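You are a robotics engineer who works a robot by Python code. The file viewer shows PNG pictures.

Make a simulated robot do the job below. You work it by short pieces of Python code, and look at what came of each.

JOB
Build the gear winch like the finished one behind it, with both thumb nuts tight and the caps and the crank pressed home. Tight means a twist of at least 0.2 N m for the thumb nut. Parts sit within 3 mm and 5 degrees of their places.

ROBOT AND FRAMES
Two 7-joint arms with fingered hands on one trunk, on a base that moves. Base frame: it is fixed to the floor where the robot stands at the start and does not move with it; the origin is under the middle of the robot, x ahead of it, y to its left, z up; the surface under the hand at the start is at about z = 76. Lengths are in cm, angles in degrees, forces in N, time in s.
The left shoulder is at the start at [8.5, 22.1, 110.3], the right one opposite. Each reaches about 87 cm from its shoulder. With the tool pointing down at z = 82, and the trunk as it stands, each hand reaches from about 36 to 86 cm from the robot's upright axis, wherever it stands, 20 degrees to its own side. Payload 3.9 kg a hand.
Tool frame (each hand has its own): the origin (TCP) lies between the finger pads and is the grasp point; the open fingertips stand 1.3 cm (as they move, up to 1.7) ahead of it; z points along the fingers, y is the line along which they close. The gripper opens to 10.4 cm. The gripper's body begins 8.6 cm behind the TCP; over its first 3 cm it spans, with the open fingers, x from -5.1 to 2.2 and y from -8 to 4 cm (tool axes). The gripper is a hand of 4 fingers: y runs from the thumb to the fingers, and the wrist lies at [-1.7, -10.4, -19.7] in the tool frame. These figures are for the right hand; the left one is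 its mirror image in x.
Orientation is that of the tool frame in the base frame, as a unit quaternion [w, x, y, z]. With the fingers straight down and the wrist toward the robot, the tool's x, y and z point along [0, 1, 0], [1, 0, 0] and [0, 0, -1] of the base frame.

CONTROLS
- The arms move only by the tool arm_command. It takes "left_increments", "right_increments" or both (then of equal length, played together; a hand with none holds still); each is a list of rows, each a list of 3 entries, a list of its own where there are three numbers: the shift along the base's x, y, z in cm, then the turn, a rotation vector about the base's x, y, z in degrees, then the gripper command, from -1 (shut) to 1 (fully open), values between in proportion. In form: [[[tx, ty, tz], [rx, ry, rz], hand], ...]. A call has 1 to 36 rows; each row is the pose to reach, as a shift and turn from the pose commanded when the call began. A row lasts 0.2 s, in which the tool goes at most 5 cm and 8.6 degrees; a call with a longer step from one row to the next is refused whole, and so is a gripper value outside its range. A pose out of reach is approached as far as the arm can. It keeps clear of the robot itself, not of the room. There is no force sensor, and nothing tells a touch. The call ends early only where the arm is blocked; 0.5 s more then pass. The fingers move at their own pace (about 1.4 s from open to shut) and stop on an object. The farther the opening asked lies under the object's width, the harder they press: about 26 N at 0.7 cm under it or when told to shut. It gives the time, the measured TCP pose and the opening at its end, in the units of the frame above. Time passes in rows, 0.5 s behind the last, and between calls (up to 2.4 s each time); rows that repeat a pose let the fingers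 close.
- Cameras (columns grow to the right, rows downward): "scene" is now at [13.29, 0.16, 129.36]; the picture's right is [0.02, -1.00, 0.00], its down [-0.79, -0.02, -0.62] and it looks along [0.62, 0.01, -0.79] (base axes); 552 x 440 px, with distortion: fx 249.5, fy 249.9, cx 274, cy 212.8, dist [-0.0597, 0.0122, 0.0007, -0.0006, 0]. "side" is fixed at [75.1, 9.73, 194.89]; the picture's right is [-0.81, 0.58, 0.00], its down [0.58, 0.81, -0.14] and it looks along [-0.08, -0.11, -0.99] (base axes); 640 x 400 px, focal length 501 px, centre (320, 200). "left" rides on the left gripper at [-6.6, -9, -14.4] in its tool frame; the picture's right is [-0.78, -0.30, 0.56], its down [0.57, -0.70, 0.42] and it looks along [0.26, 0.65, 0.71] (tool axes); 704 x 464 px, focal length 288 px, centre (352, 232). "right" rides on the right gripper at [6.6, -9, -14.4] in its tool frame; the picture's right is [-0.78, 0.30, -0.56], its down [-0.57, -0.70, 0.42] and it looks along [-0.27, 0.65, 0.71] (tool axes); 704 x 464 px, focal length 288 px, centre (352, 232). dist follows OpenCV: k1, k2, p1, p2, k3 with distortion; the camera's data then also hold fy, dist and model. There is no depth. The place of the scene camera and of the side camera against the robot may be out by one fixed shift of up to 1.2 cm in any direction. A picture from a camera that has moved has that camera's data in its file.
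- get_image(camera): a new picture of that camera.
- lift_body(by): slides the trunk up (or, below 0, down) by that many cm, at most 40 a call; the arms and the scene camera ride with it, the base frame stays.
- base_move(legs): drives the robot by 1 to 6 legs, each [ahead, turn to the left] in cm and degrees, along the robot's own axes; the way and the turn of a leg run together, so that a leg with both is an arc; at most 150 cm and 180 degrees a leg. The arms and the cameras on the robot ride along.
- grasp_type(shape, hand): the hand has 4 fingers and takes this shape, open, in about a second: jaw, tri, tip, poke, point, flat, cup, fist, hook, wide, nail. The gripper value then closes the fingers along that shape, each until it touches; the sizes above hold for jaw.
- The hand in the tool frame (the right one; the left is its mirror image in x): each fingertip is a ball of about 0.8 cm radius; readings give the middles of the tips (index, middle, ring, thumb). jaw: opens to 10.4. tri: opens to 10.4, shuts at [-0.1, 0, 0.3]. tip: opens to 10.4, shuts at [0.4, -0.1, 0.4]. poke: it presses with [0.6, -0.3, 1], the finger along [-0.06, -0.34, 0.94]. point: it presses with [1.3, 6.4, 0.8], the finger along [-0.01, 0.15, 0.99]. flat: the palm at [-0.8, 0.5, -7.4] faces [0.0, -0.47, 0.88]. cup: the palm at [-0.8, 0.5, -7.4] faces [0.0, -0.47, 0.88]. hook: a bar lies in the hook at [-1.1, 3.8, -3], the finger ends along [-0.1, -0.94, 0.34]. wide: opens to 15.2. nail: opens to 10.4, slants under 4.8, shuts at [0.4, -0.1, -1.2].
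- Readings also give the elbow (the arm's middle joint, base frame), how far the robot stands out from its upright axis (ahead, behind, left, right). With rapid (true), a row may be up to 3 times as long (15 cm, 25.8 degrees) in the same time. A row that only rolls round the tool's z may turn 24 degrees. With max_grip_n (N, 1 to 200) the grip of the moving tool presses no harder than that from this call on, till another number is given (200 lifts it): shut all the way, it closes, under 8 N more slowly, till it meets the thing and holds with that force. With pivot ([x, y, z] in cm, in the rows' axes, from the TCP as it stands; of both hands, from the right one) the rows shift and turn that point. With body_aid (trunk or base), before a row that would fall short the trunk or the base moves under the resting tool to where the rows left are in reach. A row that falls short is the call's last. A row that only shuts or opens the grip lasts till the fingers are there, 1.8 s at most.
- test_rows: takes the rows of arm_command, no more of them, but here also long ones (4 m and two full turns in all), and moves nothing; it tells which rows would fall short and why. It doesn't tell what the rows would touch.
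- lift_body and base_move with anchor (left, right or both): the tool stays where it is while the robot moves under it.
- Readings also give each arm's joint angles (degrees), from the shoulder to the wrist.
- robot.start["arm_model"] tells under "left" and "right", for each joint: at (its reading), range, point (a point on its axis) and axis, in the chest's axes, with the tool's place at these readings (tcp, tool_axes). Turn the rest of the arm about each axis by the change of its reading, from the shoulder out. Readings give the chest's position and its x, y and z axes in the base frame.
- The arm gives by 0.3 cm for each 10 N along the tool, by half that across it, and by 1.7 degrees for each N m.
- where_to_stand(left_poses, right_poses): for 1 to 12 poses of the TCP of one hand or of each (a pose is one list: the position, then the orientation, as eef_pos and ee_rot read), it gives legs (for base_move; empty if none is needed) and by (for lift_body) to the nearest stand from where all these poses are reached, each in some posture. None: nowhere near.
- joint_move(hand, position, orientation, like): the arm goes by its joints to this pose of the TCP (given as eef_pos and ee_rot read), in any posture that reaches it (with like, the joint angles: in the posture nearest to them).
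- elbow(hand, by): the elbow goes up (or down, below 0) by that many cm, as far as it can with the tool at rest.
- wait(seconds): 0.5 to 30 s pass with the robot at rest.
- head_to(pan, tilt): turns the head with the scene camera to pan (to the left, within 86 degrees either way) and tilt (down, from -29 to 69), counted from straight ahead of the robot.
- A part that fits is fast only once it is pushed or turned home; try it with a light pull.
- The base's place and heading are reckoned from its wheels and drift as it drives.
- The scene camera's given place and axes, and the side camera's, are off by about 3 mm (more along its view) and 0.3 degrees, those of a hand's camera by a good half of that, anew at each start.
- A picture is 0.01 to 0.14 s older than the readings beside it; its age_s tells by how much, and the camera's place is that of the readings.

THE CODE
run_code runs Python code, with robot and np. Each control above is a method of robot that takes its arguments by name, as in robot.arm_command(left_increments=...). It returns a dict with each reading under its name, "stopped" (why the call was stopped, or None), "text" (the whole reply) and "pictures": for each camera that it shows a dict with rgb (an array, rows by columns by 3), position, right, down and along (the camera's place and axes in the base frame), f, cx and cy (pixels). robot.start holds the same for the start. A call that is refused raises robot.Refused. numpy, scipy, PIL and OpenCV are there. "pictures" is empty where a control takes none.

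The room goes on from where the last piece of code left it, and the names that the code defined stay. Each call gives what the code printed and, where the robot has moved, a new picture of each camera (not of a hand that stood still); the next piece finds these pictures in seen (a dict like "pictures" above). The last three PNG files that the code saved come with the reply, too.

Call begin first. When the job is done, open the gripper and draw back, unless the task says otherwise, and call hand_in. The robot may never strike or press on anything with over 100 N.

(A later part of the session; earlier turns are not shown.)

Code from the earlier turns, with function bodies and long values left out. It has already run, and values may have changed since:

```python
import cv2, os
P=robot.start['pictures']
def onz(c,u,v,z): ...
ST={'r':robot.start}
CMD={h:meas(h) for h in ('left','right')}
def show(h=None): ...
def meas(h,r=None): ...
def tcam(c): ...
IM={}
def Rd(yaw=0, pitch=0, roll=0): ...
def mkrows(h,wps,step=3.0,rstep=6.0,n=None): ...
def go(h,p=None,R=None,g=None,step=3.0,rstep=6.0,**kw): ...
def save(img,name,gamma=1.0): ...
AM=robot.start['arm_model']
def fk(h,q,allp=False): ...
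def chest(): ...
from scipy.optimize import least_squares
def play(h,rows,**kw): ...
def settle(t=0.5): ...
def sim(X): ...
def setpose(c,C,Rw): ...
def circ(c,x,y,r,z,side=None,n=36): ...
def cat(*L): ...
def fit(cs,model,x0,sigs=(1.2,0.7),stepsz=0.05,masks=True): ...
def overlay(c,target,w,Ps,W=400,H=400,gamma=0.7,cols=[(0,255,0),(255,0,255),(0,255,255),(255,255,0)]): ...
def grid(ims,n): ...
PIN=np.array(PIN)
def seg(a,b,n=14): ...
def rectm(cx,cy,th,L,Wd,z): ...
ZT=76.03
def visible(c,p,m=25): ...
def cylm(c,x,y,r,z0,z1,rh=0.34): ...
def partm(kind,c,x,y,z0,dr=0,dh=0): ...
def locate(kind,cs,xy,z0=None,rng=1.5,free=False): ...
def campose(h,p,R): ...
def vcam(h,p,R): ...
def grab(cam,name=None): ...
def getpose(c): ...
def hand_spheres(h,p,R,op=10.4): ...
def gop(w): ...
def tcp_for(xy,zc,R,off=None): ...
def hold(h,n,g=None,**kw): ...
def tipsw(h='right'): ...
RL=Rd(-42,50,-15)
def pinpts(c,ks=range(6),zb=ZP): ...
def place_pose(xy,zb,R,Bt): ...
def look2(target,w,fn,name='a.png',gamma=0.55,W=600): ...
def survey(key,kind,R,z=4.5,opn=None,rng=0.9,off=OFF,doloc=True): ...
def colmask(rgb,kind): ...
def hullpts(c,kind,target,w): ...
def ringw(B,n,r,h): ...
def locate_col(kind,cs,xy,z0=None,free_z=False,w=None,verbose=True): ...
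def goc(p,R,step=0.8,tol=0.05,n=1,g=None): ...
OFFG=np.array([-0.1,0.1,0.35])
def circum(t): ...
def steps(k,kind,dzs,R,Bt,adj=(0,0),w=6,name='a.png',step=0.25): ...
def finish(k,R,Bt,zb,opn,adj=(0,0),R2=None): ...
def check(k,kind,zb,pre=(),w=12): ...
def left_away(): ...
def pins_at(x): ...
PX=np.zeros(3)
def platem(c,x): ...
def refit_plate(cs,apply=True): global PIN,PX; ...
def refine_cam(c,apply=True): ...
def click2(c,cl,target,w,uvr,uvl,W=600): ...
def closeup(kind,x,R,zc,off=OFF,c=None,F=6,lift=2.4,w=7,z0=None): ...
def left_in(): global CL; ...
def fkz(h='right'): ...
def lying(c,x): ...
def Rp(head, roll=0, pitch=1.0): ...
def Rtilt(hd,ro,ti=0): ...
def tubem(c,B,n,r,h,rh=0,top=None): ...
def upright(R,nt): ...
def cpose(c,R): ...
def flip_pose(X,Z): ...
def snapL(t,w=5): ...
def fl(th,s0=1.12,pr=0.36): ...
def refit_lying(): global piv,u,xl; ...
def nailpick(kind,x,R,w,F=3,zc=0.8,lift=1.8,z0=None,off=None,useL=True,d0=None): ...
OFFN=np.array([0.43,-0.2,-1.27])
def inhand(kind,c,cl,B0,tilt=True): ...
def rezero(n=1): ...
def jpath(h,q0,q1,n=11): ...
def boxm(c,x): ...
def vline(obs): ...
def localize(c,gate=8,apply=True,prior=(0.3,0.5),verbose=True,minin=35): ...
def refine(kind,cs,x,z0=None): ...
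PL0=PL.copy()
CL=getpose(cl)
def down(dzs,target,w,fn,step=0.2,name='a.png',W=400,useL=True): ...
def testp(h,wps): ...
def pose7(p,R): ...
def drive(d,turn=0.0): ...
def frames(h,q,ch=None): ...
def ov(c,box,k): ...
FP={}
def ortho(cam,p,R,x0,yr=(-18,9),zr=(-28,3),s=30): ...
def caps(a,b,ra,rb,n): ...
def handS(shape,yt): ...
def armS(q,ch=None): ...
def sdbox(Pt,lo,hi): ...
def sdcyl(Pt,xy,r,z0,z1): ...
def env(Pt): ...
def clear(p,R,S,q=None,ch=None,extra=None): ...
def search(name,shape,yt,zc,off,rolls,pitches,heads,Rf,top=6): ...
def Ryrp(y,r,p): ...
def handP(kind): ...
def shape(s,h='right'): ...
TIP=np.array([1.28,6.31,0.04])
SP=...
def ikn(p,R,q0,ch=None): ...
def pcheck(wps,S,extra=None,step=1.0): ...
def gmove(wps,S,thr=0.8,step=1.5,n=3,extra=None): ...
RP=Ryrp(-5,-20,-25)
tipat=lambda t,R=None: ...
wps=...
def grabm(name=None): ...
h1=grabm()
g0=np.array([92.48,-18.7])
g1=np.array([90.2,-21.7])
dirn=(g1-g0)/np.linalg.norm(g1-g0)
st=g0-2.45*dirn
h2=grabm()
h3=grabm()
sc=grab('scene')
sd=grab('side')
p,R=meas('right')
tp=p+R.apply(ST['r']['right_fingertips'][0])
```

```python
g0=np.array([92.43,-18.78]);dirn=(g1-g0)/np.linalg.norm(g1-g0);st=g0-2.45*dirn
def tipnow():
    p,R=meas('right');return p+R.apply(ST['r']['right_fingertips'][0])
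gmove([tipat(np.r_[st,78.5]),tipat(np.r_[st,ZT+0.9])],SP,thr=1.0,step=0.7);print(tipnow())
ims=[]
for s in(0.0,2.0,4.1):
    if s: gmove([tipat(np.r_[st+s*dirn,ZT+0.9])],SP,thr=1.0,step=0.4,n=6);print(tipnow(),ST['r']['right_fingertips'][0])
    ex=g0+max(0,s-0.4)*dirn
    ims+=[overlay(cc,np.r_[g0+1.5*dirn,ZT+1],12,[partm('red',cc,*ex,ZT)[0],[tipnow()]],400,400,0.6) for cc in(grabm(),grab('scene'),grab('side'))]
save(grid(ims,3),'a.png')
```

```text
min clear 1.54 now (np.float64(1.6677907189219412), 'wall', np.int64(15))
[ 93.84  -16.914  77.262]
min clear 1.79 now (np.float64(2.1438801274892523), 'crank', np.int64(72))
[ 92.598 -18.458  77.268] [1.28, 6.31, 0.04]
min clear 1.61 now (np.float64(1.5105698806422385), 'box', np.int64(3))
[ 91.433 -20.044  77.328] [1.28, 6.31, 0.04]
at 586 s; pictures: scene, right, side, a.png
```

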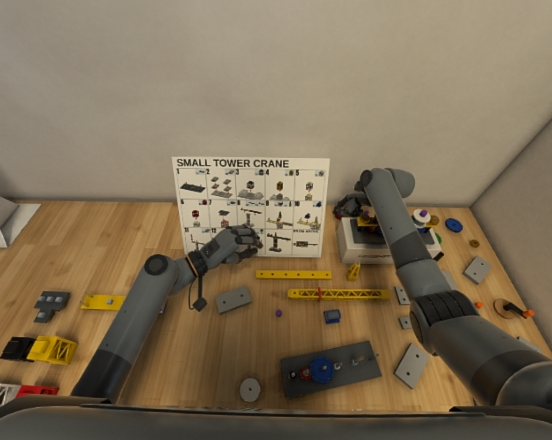

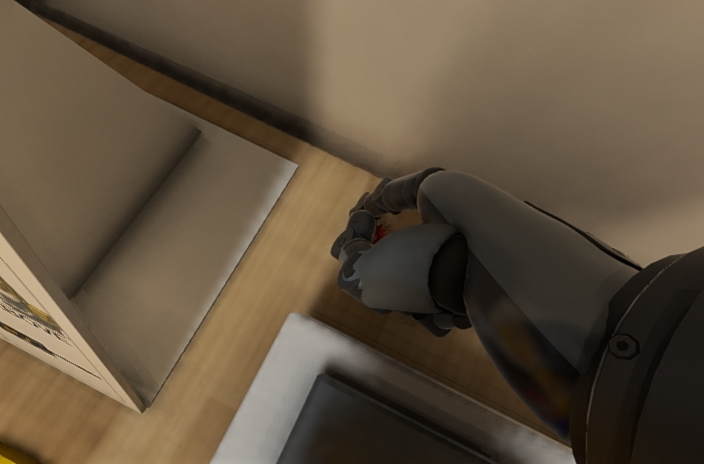

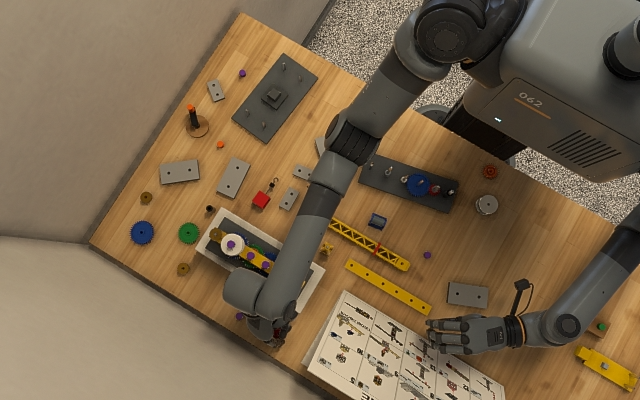

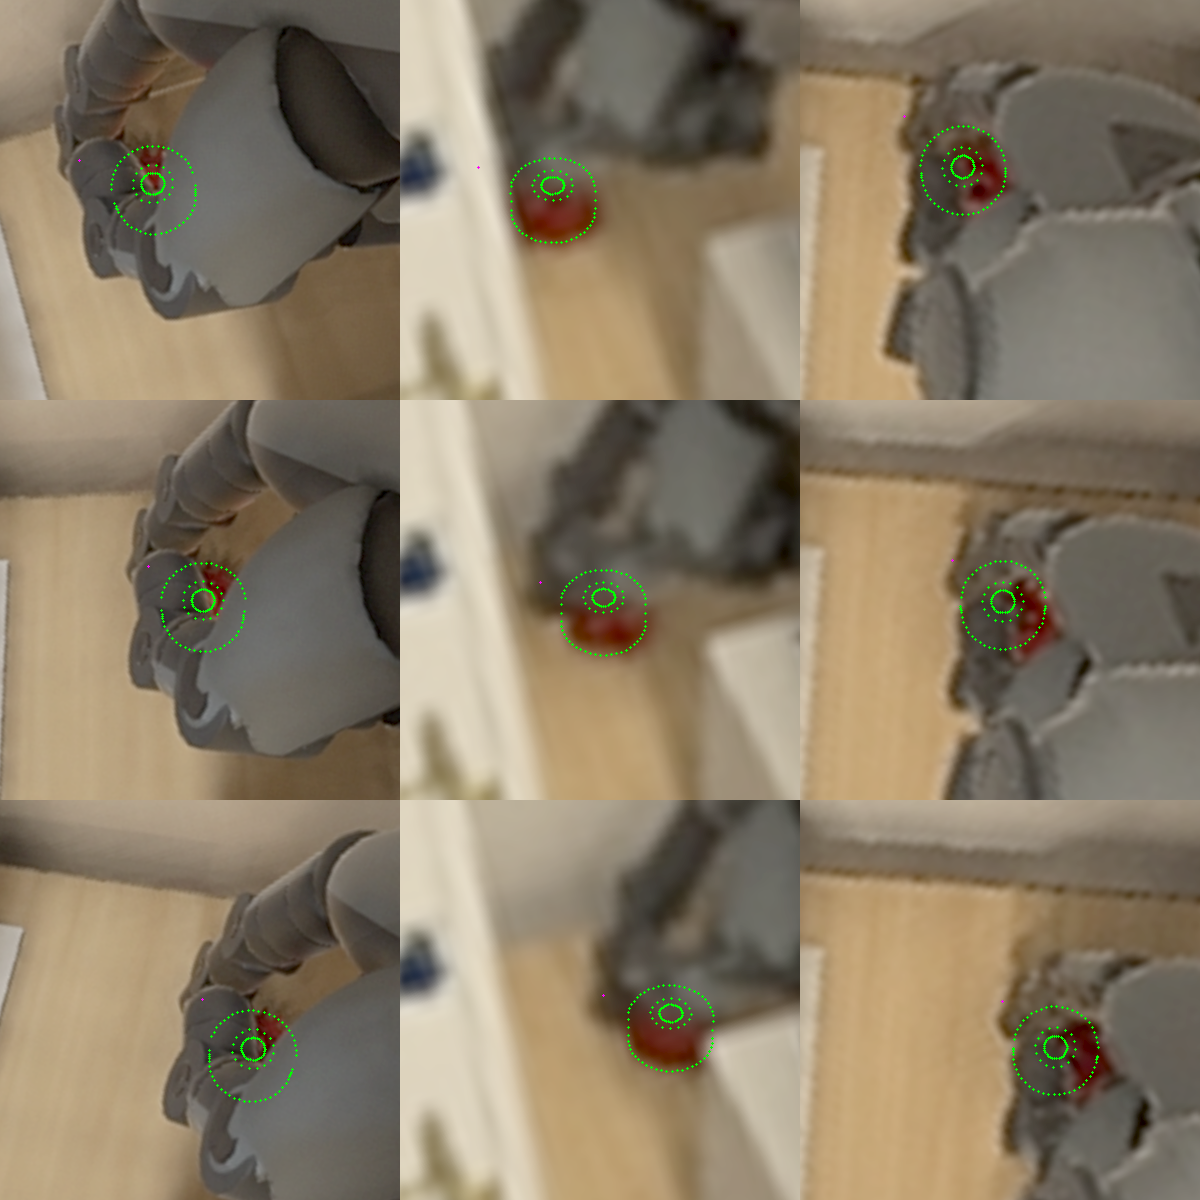

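```python
e=st+3.7*dirn
gmove([tipat(np.r_[e,ZT+1.0]),tipat(np.r_[e+[0.3,0],80]),tipat([92.3,-25.5,83.5])],SP,thr=1.0,step=1.0);settle()
h4=grabm();x=locate_col('red',[h4],g1);FP['red2']=np.r_[x[:2],ZT]
save(overlay(h4,np.r_[x[:2],ZT+0.5],14,[partm('red',h4,*x[:2],ZT)[0]],600,600,0.6),'a.png')
gmove([tipat([92,-26,90]),tipat([91,-28,99])],SP,thr=1.2,step=2.5)
S=handS('tri',2.5)
EX={'white2':(FP['white2'][:2],0.6,76,77.25),'purple3':(FP['purple3'][:2],0.75,76,77.35)}
for y in(70,75,80,85,90,95):
  for ro in(0,2):
    R=Ryrp(y,ro,1.5);p=tcp_for(x,ZT+1.1,R,OFFG)
    for q0 in([40,64,-37,60,90,-50,-40],[40,20,-10,60,30,-70,-40]):
        q,e1=ikn(p,R,q0);print(y,ro,'%.2f'%e1,q.round(),clear(p,R,S,extra=EX),clear(p,R,S,q,extra=EX)[:2])
```

```text
min clear 1.86 now (np.float64(3.203589905656236), 'wall', np.int64(15))
col fit [ 90.447 -21.701  -0.082   0.   ] inl 0.97
min clear 3.26 now (np.float64(4.469331279172115), 'wall', np.int64(15))
70 0 0.01 [ 50.  29. -42.  40.  94. -60. -74.] (np.float64(-0.6850842236450856), 'bar', np.int64(69)) (np.float64(-0.6850842236450856), 'bar')
70 0 0.01 [ 46.  16.  -2.  36.  56. -71. -79.] (np.float64(-0.6850842236450856), 'bar', np.int64(69)) (np.float64(-0.6850842236450856), 'bar')
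70 2 0.01 [ 48.  32. -43.  45.  93. -57. -72.] (np.float64(-1.2033599177257002), 'bar', np.int64(69)) (np.float64(-1.2033599177257002), 'bar')
70 2 0.01 [ 43.  15.  -3.  42.  55. -71. -78.] (np.float64(-1.2033599177257002), 'bar', np.int64(69)) (np.float64(-1.2033599177257002), 'bar')
75 0 0.04 [ 55.  24. -39.  26.  94. -65. -85.] (np.float64(-0.04231372342973838), 'bar', np.int64(69)) (np.float64(-0.04231372342973838), 'bar')
75 0 0.07 [ 54.  17. -10.  23.  66. -70. -88.] (np.float64(-0.04231372342973838), 'bar', np.int64(69)) (np.float64(-0.04231372342973838), 'bar')
75 2 0.01 [ 51.  28. -41.  37.  94. -62. -81.] (np.float64(-0.5672471327419486), 'bar', np.int64(69)) (np.float64(-0.5672471327419486), 'bar')
75 2 0.01 [ 48.  16.  -3.  33.  57. -72. -86.] (np.float64(-0.5672471327419486), 'bar', np.int64(69)) (np.float64(-0.5672471327419486), 'bar')
80 0 0.47 [ 57.  22. -36.  21.  92. -68. -91.] (np.float64(0.6747154207359842), 'bar', np.int64(69)) (np.float64(0.6747154207359842), 'bar')
80 0 0.48 [ 56.  20. -28.  21.  83. -69. -92.] (np.float64(0.6747154207359842), 'bar', np.int64(69)) (np.float64(0.6747154207359842), 'bar')
80 2 0.13 [ 56.  23. -37.  23.  93. -66. -92.] (np.float64(0.10575799561791177), 'bar', np.int64(70)) (np.float64(0.10575799561791177), 'bar')
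80 2 0.15 [ 55.  19. -18.  22.  74. -70. -93.] (np.float64(0.10575799561791177), 'bar', np.int64(70)) (np.float64(0.10575799561791177), 'bar')
85 0 0.93 [ 57.  22. -36.  21.  92. -70. -95.] (np.float64(1.3518448870307753), 'gears', np.int64(69)) (np.float64(1.3518448870307753), 'gears')
85 0 0.93 [ 57.  21. -31.  21.  87. -71. -95.] (np.float64(1.3518448870307753), 'gears', np.int64(69)) (np.float64(1.3518448870307753), 'gears')
85 2 0.59 [ 57.  22. -36.  21.  92. -69. -96.] (np.float64(0.8351782882386156), 'gears', np.int64(69)) (np.float64(0.8351782882386156), 'gears')
85 2 0.59 [ 57.  21. -29.  21.  85. -70. -97.] (np.float64(0.8351782882386156), 'gears', np.int64(69)) (np.float64(0.8351782882386156), 'gears')
90 0 1.37 [ 58.  22. -37.  21.  91. -72. -99.] (np.float64(1.3534434701155478), 'wall', np.int64(63)) (np.float64(1.3534434701155478), 'wall')
90 0 1.37 [ 58.  21. -34.  21.  88. -72. -99.] (np.float64(1.3534434701155478), 'wall', np.int64(63)) (np.float64(1.3534434701155478), 'wall')
90 2 1.04 [  58.   22.  -37.   21.   91.  -71. -100.] (np.float64(1.3806560401562926), 'gears', np.int64(69)) (np.float64(1.3806560401562926), 'gears')
90 2 1.04 [  57.   21.  -32.   21.   87.  -72. -100.] (np.float64(1.3806560401562926), 'gears', np.int64(69)) (np.float64(1.3806560401562926), 'gears')
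95 0 1.80 [  58.   21.  -38.   21.   91.  -74. -102.] (np.float64(0.11975064419797565), 'wall', np.int64(63)) (np.float64(0.11975064419797565), 'wall')
95 0 1.80 [  58.   21.  -35.   21.   89.  -74. -102.] (np.float64(0.11975064419797565), 'wall', np.int64(63)) (np.float64(0.11975064419797565), 'wall')
95 2 1.48 [  58.   22.  -37.   21.   91.  -73. -104.] (np.float64(0.9441968999143144), 'wall', np.int64(63)) (np.float64(0.9441968999143144), 'wall')
95 2 1.48 [  58.   21.  -34.   21.   88.  -74. -104.] (np.float64(0.9441968999143144), 'wall', np.int64(63)) (np.float64(0.9441968999143144), 'wall')
at 593 s; pictures: scene, right, side, a.png
```

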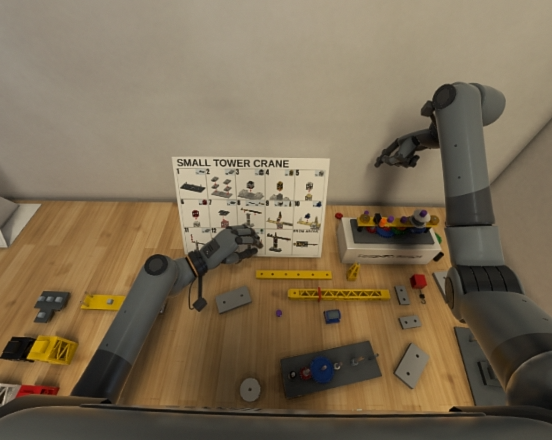

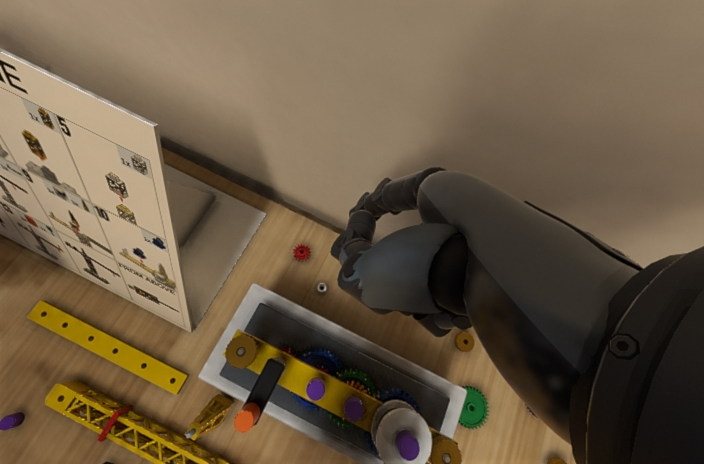

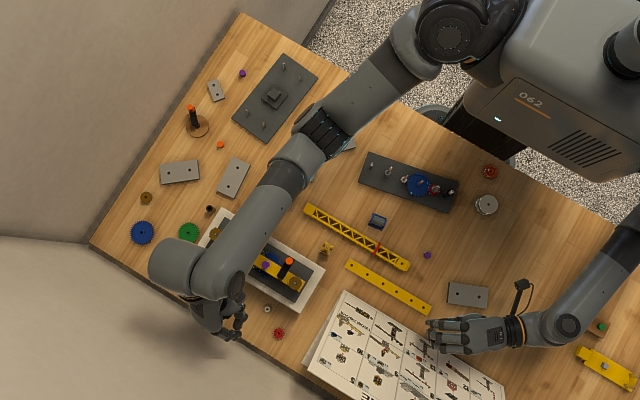

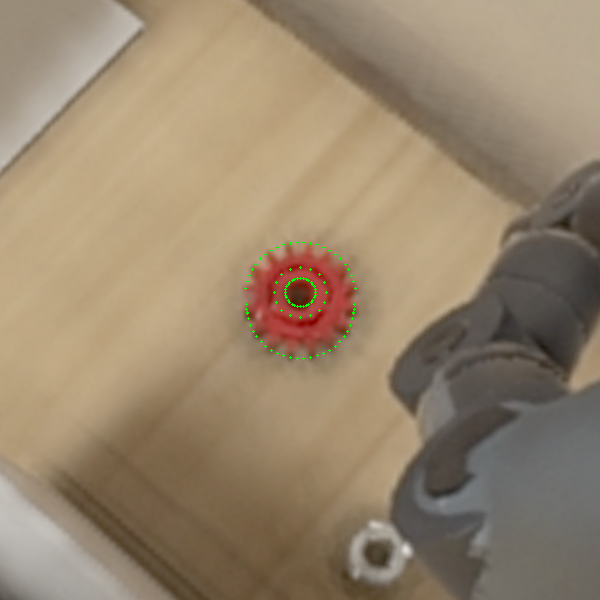

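```python
cp,cR=chest();print(cp)
Pl,rl=hand_spheres('left',*CMD['left'],op=0.5);print('left clear',{k:round(float((v-rl).min()),1) for k,v in env(Pl).items() if k in('sheet','tower')})
C={'red2':(handS('tri',2.5),Ryrp(87,0,1.5),1.1,OFFG),'white2':(handS('nail',1.9),Rp(80,-20,-3),0.8,OFFN),'white2b':(handS('nail',1.9),Rp(70,-25,0),0.8,OFFN),'purple3':(handS('nail',2.0),Rp(-45,0,2),0.8,OFFN),'nut2':(handS('tri',2.8),Rd(42,2),1.1,OFFG)}
for d in([0,0,0],[3,0,0],[0,0,-6],[3,0,-6]):
    for k,(S_,R,zc,off) in C.items():
        p=tcp_for(FP[k.rstrip('b')],ZT+zc,R,off);o=[]
        for q0 in([40,64,-37,60,90,-50,-40],[40,20,-10,60,30,-70,-40]):
            q,e1=ikn(p,R,q0,(cp+d,cR));cc=clear(p,R,S_,q,(cp+d,cR));o.append('e%.2f %s %.1f%s'%(e1,q.round(),cc[0],cc[1]))
        print(d,k,*o)
```

```text
[ 24.041  -0.189 124.91 ]
left clear {'sheet': 5.0, 'tower': 23.9}
[0, 0, 0] red2 e1.11 [ 58.  22. -37.  21.  91. -71. -97.] 1.6gears e1.11 [ 57.  21. -32.  21.  87. -71. -97.] 1.6gears
[0, 0, 0] white2 e1.79 [ 55.  25. -41.  21.  91. -71. -68.] 1.6bar e1.79 [ 55.  25. -38.  21.  89. -72. -68.] 1.6bar
[0, 0, 0] white2b e1.72 [ 54.  26. -36.  21.  91. -70. -60.] 1.4bar e1.72 [ 53.  26. -33.  21.  89. -71. -60.] 1.4bar
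[0, 0, 0] purple3 e0.00 [ 41.  27. -54.  50.  13. -71. 104.] -2.4bar e0.00 [ 35.  10. -18.  42. -19. -68.  89.] -1.2bar
[0, 0, 0] nut2 e1.42 [ 47.  41. -22.  21.  92. -58. -81.] 2.8wall e1.42 [ 47.  40. -18.  21.  88. -58. -81.] 2.8wall
[3, 0, 0] red2 e0.01 [ 51.  28. -41.  36.  96. -71. -90.] 1.6gears e0.01 [ 48.  16.  -4.  32.  59. -81. -94.] 1.6gears
[3, 0, 0] white2 e0.45 [ 54.  26. -41.  21.  92. -74. -69.] 1.6bar e0.46 [ 53.  24. -31.  21.  83. -76. -69.] 1.6bar
[3, 0, 0] white2b e0.40 [ 52.  27. -35.  21.  92. -73. -61.] 1.4bar e0.41 [ 51.  25. -25.  21.  82. -75. -61.] 1.4bar
[3, 0, 0] purple3 e0.00 [ 33.  29. -48.  61.   7. -75. 103.] -2.7bar e0.00 [ 27.   9. -13.  54. -25. -71.  85.] -1.1bar
[3, 0, 0] nut2 e0.18 [ 45.  42. -23.  22.  95. -61. -82.] 2.8wall e0.19 [ 44.  39.  -5.  21.  78. -64. -83.] 2.8wall
[0, 0, -6] red2 e0.02 [ 58.  28. -40.  33.  95. -76. -88.] 1.6gears e0.02 [ 56.  18.  -4.  29.  60. -84. -91.] 1.6gears
[0, 0, -6] white2 e0.46 [ 60.  27. -40.  21.  92. -79. -66.] 1.6bar e0.47 [ 59.  26. -31.  21.  83. -80. -66.] 1.6bar
[0, 0, -6] white2b e0.34 [ 58.  28. -36.  21.  92. -78. -57.] 1.4bar e0.35 [ 57.  26. -24.  21.  81. -79. -58.] 1.4bar
[0, 0, -6] purple3 e0.00 [ 39.  31. -47.  63.  12. -80.  99.] -2.9bar e0.00 [ 33.   9. -11.  56. -22. -77.  80.] -0.9bar
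[0, 0, -6] nut2 e0.08 [ 50.  45. -27.  23.  96. -64. -76.] 2.8wall e0.10 [ 50.  40.  -2.  22.  72. -68. -78.] 2.8wall
[3, 0, -6] red2 e0.00 [ 49.  39. -43.  56.  98. -72. -78.] 1.6gears e0.00 [ 42.  18.  -3.  53.  58. -90. -83.] 0.7crank
[3, 0, -6] white2 e0.00 [ 49.  39. -45.  48.  96. -77. -54.] 1.6bar e0.00 [ 44.  20.  -1.  44.  53. -92. -60.] 1.5crank
[3, 0, -6] white2b e0.00 [ 47.  40. -42.  49.  99. -74. -46.] 1.4bar e0.00 [ 42.  20.   4.  45.  54. -91. -51.] 1.4bar
[3, 0, -6] purple3 e0.00 [ 32.  33. -43.  73.   8. -84.  99.] -3.1bar e0.00 [ 26.   7.  -8.  65. -27. -79.  77.] -0.8bar
[3, 0, -6] nut2 e0.00 [ 36.  56. -30.  50. 102. -59. -65.] 2.8wall e0.00 [ 34.  35.  15.  47.  58. -76. -70.] 2.8wall
at 593 s; pictures: none, as the robot has not moved
```

```python
def lift(d):
    c0,_=chest();r=robot.lift_body(by=float(d));ST['r']=r;c1,_=chest()
    dz=d if abs(c1[2]-c0[2]-d)<0.4 else c1[2]-c0[2]
    for h in CMD: CMD[h]=(CMD[h][0]+[0,0,dz],CMD[h][1])
    print('lift',r['stopped'],c1)
PL1=PL0+[0,3.5,0];CL1=CL;LPARK=np.array([-5,2,8.])
go('left',CMD['left'][0]+LPARK)
gmove([([82,-28,107],Rd(20,2))],SP,thr=2,step=3)
shape('tri');hold('right',1,gop(3.5),max_grip_n=6)
drive(3);lift(-6);show()
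S=handS('tri',2.5);RG=Ryrp(87,0,1.5)
wps=[([86,-27,101],Rd(60,2)),([89.6,-24,100],RG)]
pcheck(wps+[(tcp_for(FP['red2'],ZT+10,RG,OFFG),RG),(tcp_for(FP['red2'],ZT+1.1,RG,OFFG),RG)],S,extra=EX);print(testp('right',wps))
```

```text
min clear 5.00 now (np.float64(8.907584792294008), 'wall', np.int64(20))
drive None [24.11, 10.52, 23.4] [ 27.34   -0.239 125.01 ] []
left pos [69.173  7.313 95.77 ] dev [ 0.006 -0.199 -0.086] drot [ 0.112 -0.312 -0.047] open 0.56 elbow [7.57, 40.68, 100.77] j [-25.6, 26.9, -8.5, 134.3, 92.7, -38.5, -57.4]
right pos [ 85.203 -27.922 107.03 ] dev [ 0.082 -0.041  0.03 ] drot [ 0.369 -0.408  0.086] open 3.58 elbow [58.67, -12.74, 103.03] j [23.5, 27.8, 3.6, 116.8, 37.8, -97.3, 1.2]
lift None [ 26.979  -0.289 119.3  ]
left pos [68.881  7.244 89.86 ] dev [-0.286 -0.268  0.004] drot [ 0.022 -0.479 -0.104] open 0.56 elbow [7.74, 40.64, 95.15] j [-25.7, 26.8, -8.5, 133.9, 93.0, -38.6, -58.0]
right pos [ 84.724 -27.941 101.18 ] dev [-0.396 -0.061  0.18 ] drot [ 0.364 -0.57   0.085] open 3.58 elbow [58.67, -12.83, 96.9] j [23.2, 27.7, 3.5, 116.8, 37.7, -97.0, 1.0]
pcheck (1.53, 'crank', 74, 71, array([ 90.3, -21.8,  77.5])) ikerr 0.00 [ 42.  22. -11.  53.  66. -86. -81.]
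every row is in reach
at 602 s; pictures: scene, right, left, side
```

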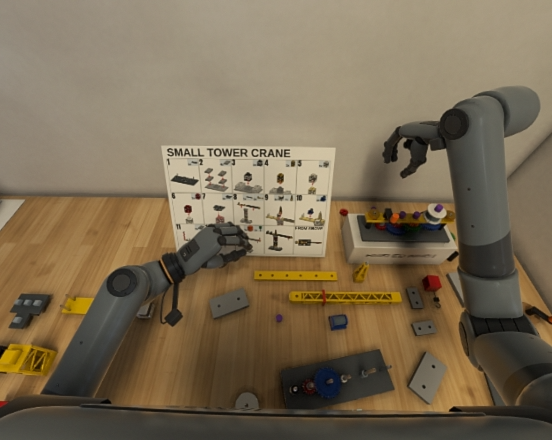

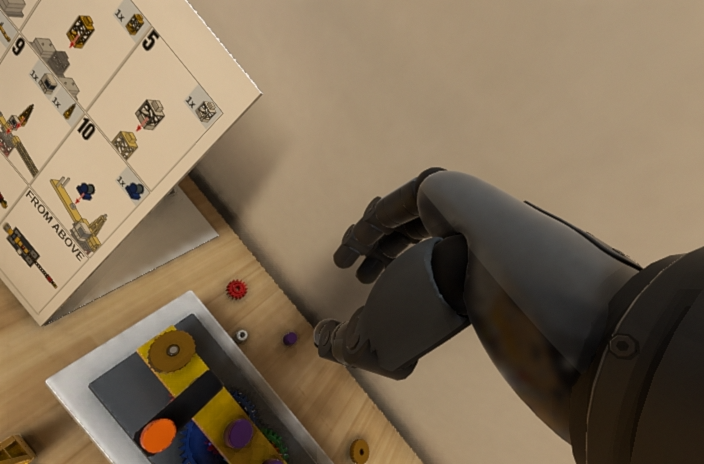

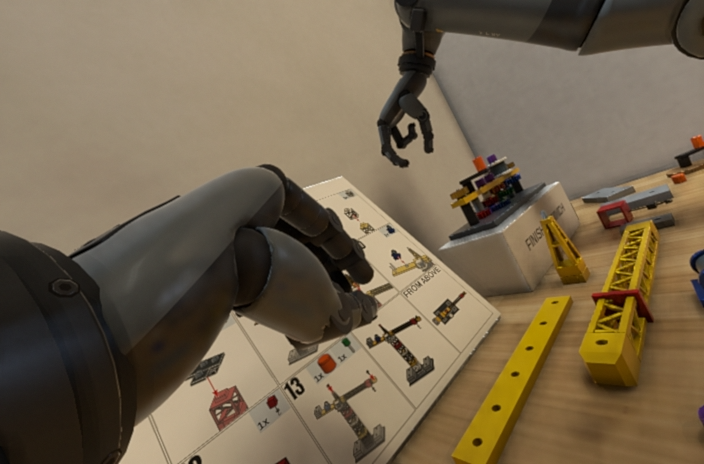

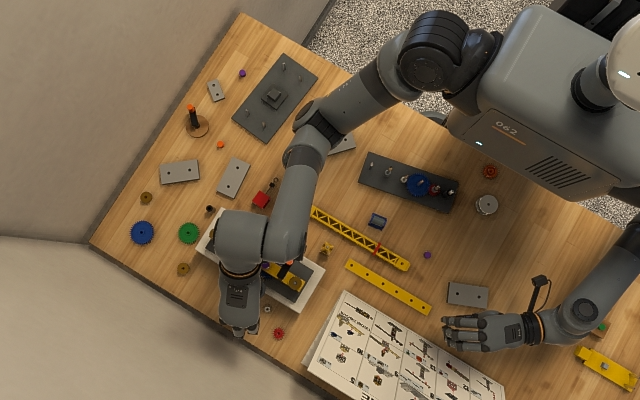

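```python
def elbow(by,h='right'):
    r=robot.elbow(hand=h,by=float(by));ST['r']=r;show(h)
for h in CMD: CMD[h]=(CMD[h][0]+[-0.3,-0.08,0.1],CMD[h][1])
elbow(14)
x=FP['red2'][:2]
w2=wps+[(tcp_for(x,ZT+12,RG,OFFG),RG),(tcp_for(x,ZT+7,RG,OFFG),RG)]
pcheck(w2+[(tcp_for(x,ZT+1.1,RG,OFFG),RG)],S,extra=EX)
gmove(w2,S,thr=1.2,step=2,extra=EX);settle();show('right')
h1=grabm();x=locate_col('red',[h1],x)
sc=grab('scene');sd=grab('side')
save(overlay(h1,np.r_[x[:2],ZT+0.5],14,[partm('red',h1,*x[:2],ZT)[0]],600,600,0.6),'a.png')
```

```text
right pos [ 84.881 -28.108 101.2  ] dev [ 0.06  -0.148  0.1  ] drot [ 0.372 -0.408 -0.064] open 3.58 elbow [60.08, -26.79, 111.48] j [23.8, 70.4, -17.1, 119.8, 63.9, -67.0, 23.0]
pcheck (1.57, 'gears', 69, 71, array([ 90.3, -21.8,  77.5])) ikerr 0.00 [ 46.  35. -35.  55.  90. -76. -78.]
min clear 1.58 now (np.float64(1.5309038975377915), 'wall', np.int64(40))
right pos [ 90.379 -21.654  83.53 ] dev [0.038 0.151 0.153] drot [0.502 0.074 0.034] open 3.58 elbow [66.52, -10.69, 106.15] j [46.2, 40.2, -33.1, 65.5, 91.7, -79.3, -70.6]
col fit [ 90.532 -21.455  -0.057   0.   ] inl 0.96
at 612 s; pictures: scene, right, side, a.png
```

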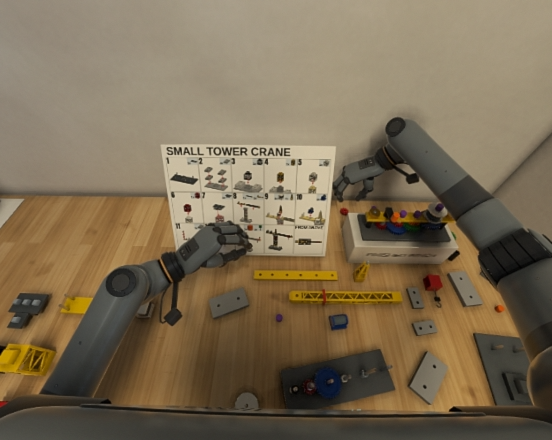

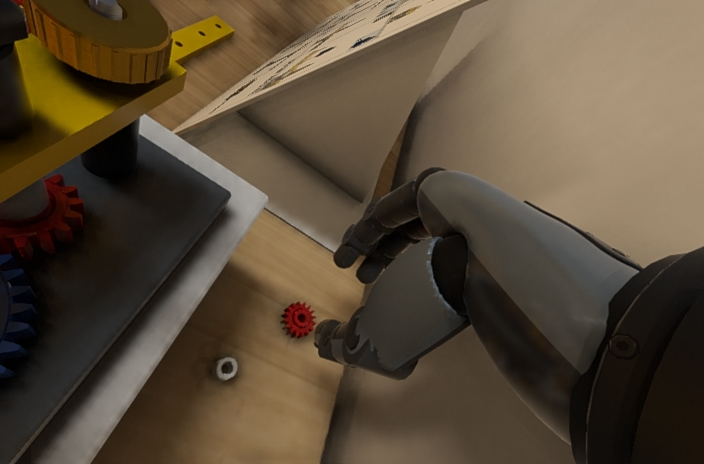

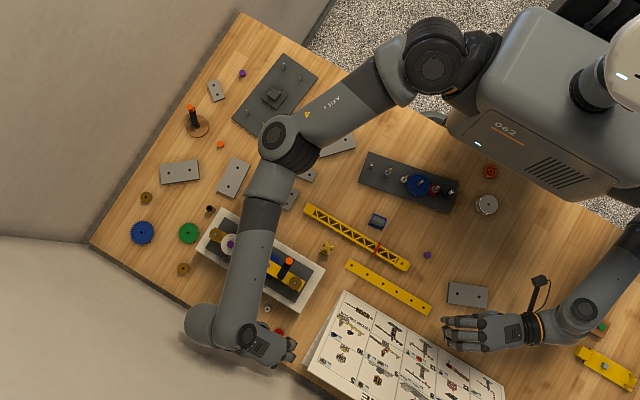

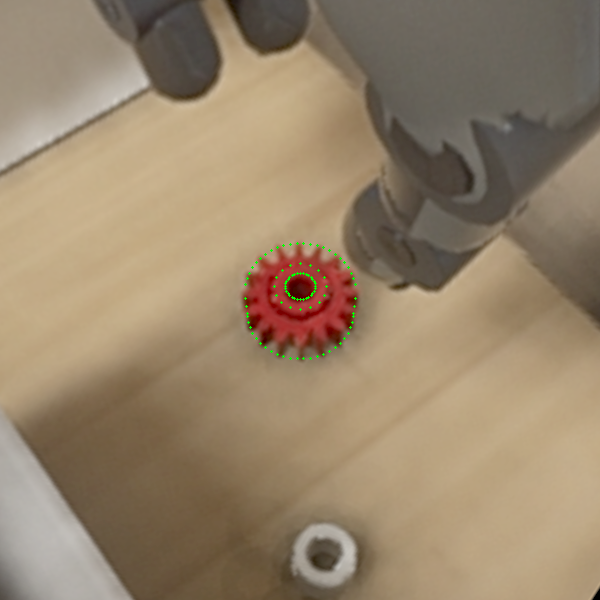

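```python
def relloc(kind,x,fn=None):
    # part position in the CMD frame, from a picture whose height and tilt are the measured ones
    c=grab('right');pm,Rm=meas('right');p=np.r_[CMD['right'][0][:2],pm[2]];setpose(c,*campose('right',p,Rm))
    y=(fn or locate_col)(kind,[c],x[:2]);return c,y[:2],pm[2]-CMD['right'][0][2]
RG=Ryrp(87,0,1.0);ims=[];dzs=[0.15]
for z in(3.5,2.2):
    gmove([(tcp_for(x,ZT+z,RG,OFFG),RG)],S,thr=1.0,step=1,extra=EX)
    c,x,dz=relloc('red',x);dzs.append(dz);print(x,dz);ims.append(overlay(c,np.r_[x,ZT+1],8,[partm('red',c,*x,ZT)[0]],450,450,0.55))
dz=np.mean(dzs)
gmove([(tcp_for(x,ZT+1.1-dz,RG,OFFG),RG)],S,thr=1.0,step=0.4,extra=EX);show('right')
c,x2,dz2=relloc('red',x);ims.append(overlay(c,np.r_[x,ZT+1],8,[partm('red',c,*x,ZT)[0]],450,450,0.55))
p,R=meas('right');print(p+R.apply(ST['r']['right_fingertips']))
save(grid(ims,3),'a.png')
```

```text
min clear 1.49 now (np.float64(1.4504169044989594), 'wall', np.int64(40))
col fit [ 90.475 -21.595  -0.08    0.   ] inl 0.88
[ 90.475 -21.595] 0.09179854733898196
min clear 1.52 now (np.float64(1.5936668068178732), 'wall', np.int64(40))
col fit [ 90.502 -21.527  -0.055   0.   ] inl 0.93
[ 90.502 -21.527] 0.07179854733898594
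min clear 1.52 now (np.float64(1.6028234327512734), 'wall', np.int64(40))
right pos [ 90.294 -21.748  77.49 ] dev [-0.103 -0.12   0.116] drot [0.445 0.18  0.034] open 3.58 elbow [66.33, -8.9, 104.57] j [46.0, 34.9, -34.7, 55.7, 89.7, -75.9, -77.7]
col fit [ 90.519 -21.557  -0.04    0.   ] inl 0.94
[[ 89.563 -19.207  77.136]
 [ 91.537 -19.179  77.162]
 [ 93.273 -22.777  82.839]
 [ 90.181 -24.286  77.086]]
at 616 s; pictures: scene, right, side, a.png
```

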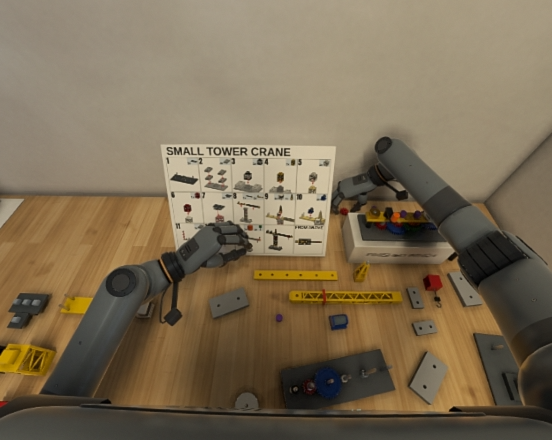

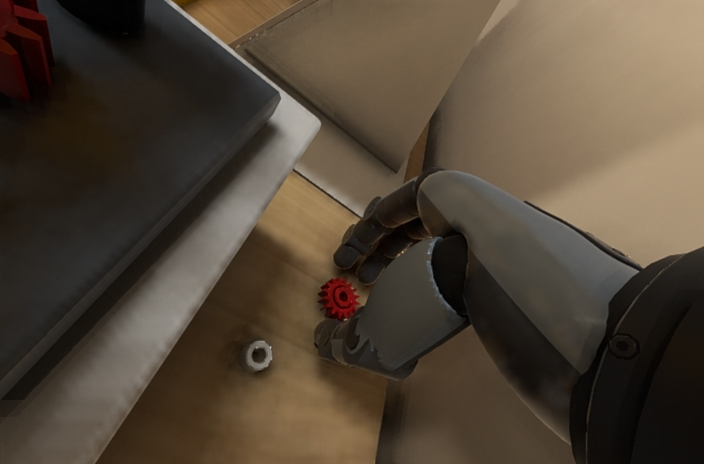

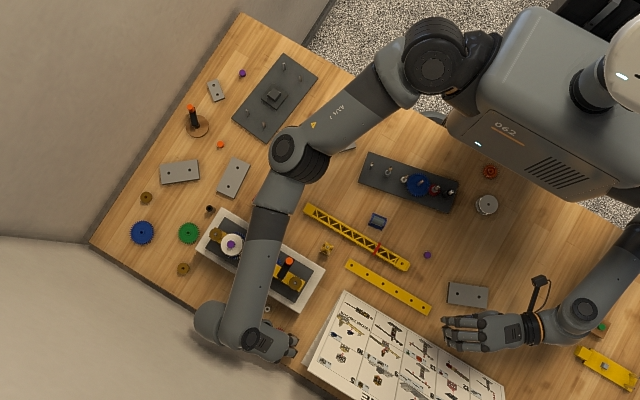

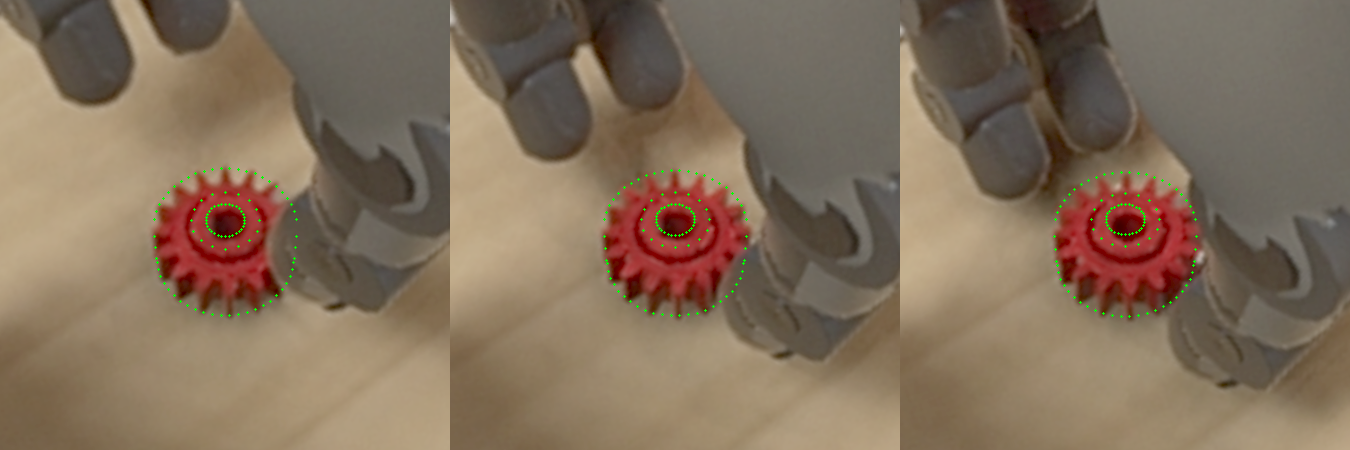

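```python
def closeF(kind,x,F=6,lift=2.4,w=8):
    hold('right',1,-1,max_grip_n=F);r=hold('right',4); print(r['right_opening'],r['right_fingertips'],circum(r['right_fingertips']))
    dz=meas('right')[0][2]-CMD['right'][0][2]
    def g():
        c=grab('right');setpose(c,*campose('right',CMD['right'][0]+[0,0,dz],meas('right')[1]));return c
    c1=g()
    go('right',CMD['right'][0]+[0,0,0.4],step=0.2);go('right',CMD['right'][0]+[0,0,lift-0.4],step=0.8);r=ST['r'];print(r['right_opening'],r['right_fingertips'],circum(r['right_fingertips']))
    c2=g()
    save(grid([overlay(cc,np.r_[x[:2],ZT+1+d],w,[partm(kind,cc,*x[:2],ZT+d)[0]],450,450,0.55) for cc,d in((c1,0),(c2,lift))],2),'a.png')
go('right',CMD['right'][0]+[0,0,-0.06])
closeF('red',x2)
```

```text
1.49 [[0.77, 1.32, 0.4], [-1.11, 1.35, 0.37], [-3.01, -0.54, -6.31], [-0.08, -1.9, 0.29]] (array([-0.194, -0.148]), np.float64(1.755875988876982))
1.5 [[0.77, 1.32, 0.4], [-1.11, 1.35, 0.37], [-2.97, -0.48, -6.41], [-0.08, -1.9, 0.29]] (array([-0.194, -0.148]), np.float64(1.755875988876982))
at 621 s; pictures: scene, right, side, a.png
```

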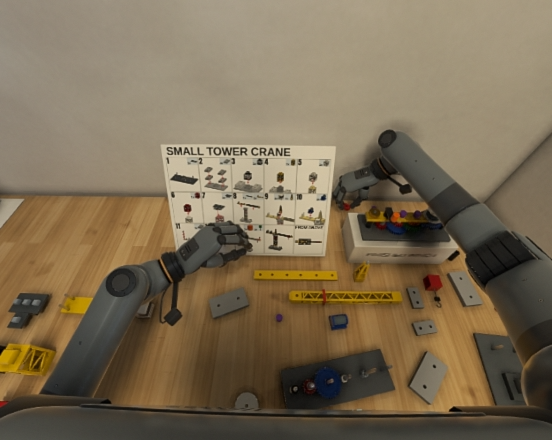

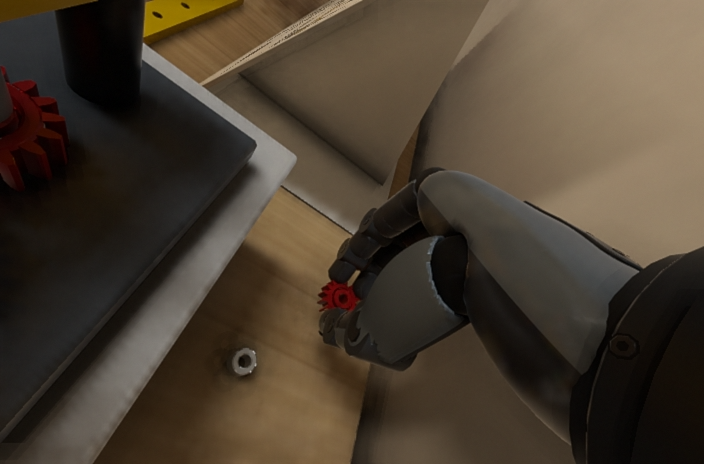

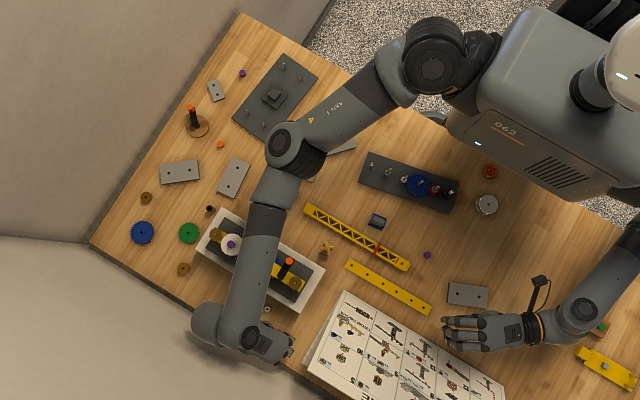

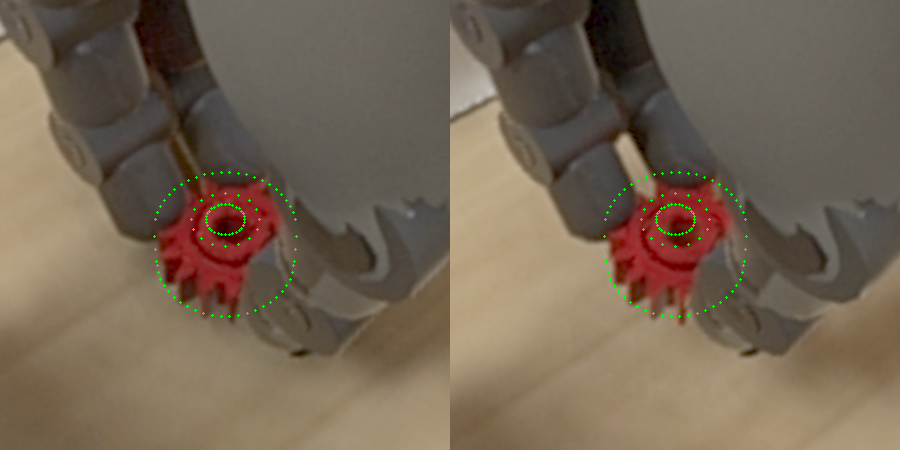

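```python
def to_near():
    global CL
    drive(-27);lift(6)
    go('left',PL1,RL,step=2.5);settle()
    cl=grab('left');setpose(cl,*CL1);o=localize(cl,gate=14,prior=(0.6,0.6));localize(cl,gate=5,prior=(0.1,0.2));CL=getpose(cl);print(CL[0]-CL1[0]);return cl
Sh=handS('tri',1.8)
p=CMD['right'][0]
gmove([([p[0],p[1]-0.5,90],RG),([89.6,-24,100],RG),([86,-27,101],Rd(60,2)),([84,-28,101],Rd(30,1.5))],Sh,thr=1.0,step=2)
print(ST['r']['right_fingertips']);cl=to_near()
save(overlay(cl,PIN[2]-[0,0,2],20,[pinpts(cl),platem(cl,PX)[0]],900,600,0.55),'a.png')
```

```text
min clear 1.52 now (np.float64(7.514606712515777), 'crank', np.int64(10))
[[0.71, 0.52, 0.44], [-1.08, 0.5, 0.39], [-2.99, -0.61, -5.42], [-0.02, -0.71, 0.33]]
drive None [-0.02, -0.02, 23.3] [  0.172   0.044 119.19 ] []
left pos [41.974  7.523 89.9  ] dev [-0.185 -0.296 -0.056] drot [ 0.052 -0.427 -0.201] open 0.56 elbow [-17.02, 30.17, 94.39] j [-25.7, 26.8, -8.5, 134.1, 92.9, -38.5, -57.8]
right pos [ 57.185 -27.636 101.04 ] dev [-0.113 -0.021  0.04 ] drot [ 0.316 -0.473 -0.165] open 0.0 elbow [35.47, -37.74, 112.13] j [23.2, 72.1, -15.5, 118.6, 73.2, -65.1, 10.4]
lift None [  0.157  -0.091 125.1  ]
loc left inl 20 / 41 tcp dev [-0.334 -0.798  0.017] rot [ 0.032 -0.158  0.129]
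loc left inl 20 / 35 tcp dev [-0.317 -0.795  0.012] rot [-0.005 -0.007 -0.009]
[-0.132 -0.799 -0.141]
at 634 s; pictures: scene, right, left, side, a.png
```

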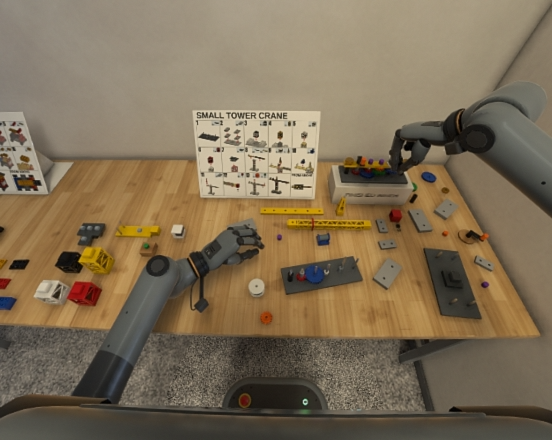

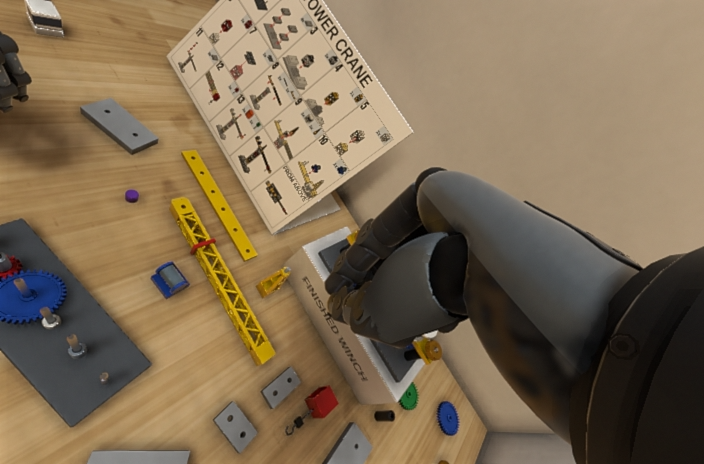

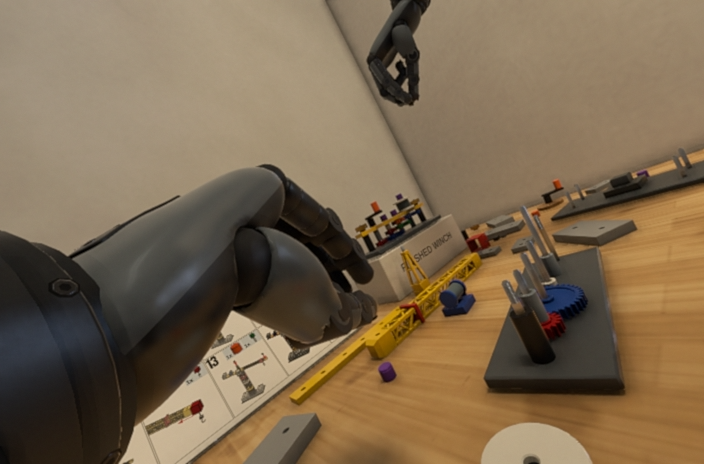

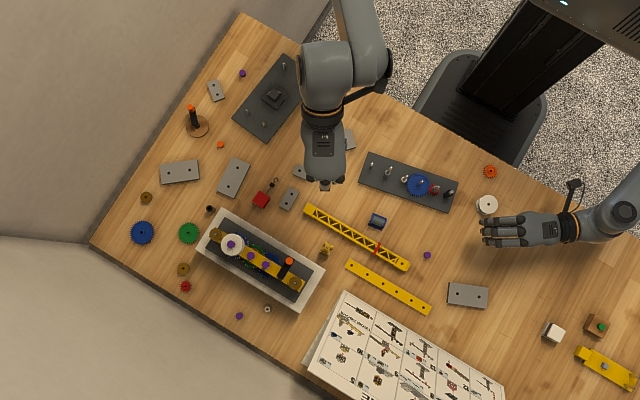

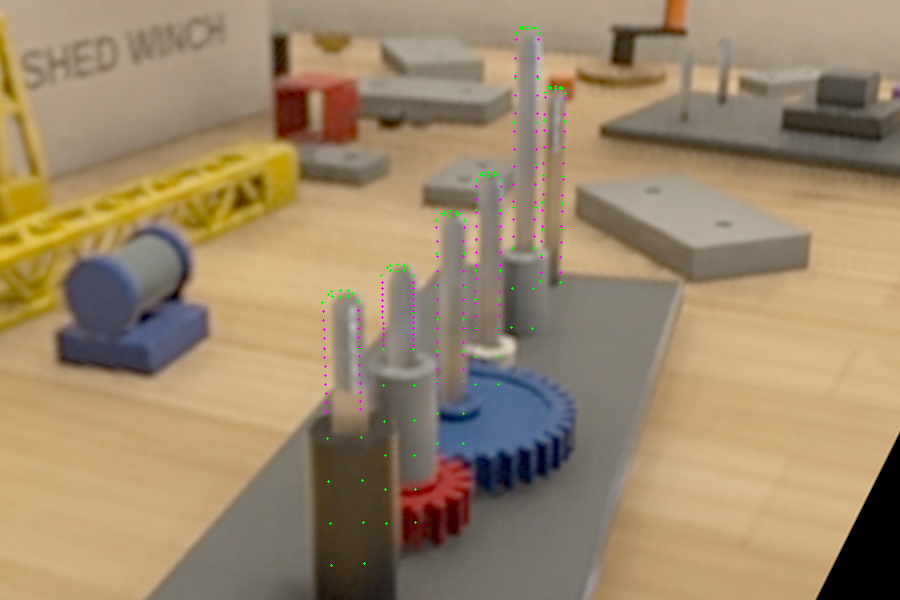

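```python
sd=grab('side');print(onz(sd,185,286,77),onz(sd,183,269,77.4),onz(sd,267,309,77.2),onz(sd,239,316,77.3))
sd0=IM['sd_f']
save(np.hstack([cv2.resize(s['rgb'][200:370,130:330],None,fx=4,fy=4,interpolation=cv2.INTER_CUBIC) for s in(tcam(P['side']) if 'side' in P else sd0,sd)]),'a.png',0.7)
```

```text
[ 91.781 -46.332  77.   ] [ 88.685 -48.764  77.4  ] [ 86.472 -27.245  77.2  ] [ 91.089 -31.933  77.3  ]
at 634 s; pictures: a.png
```

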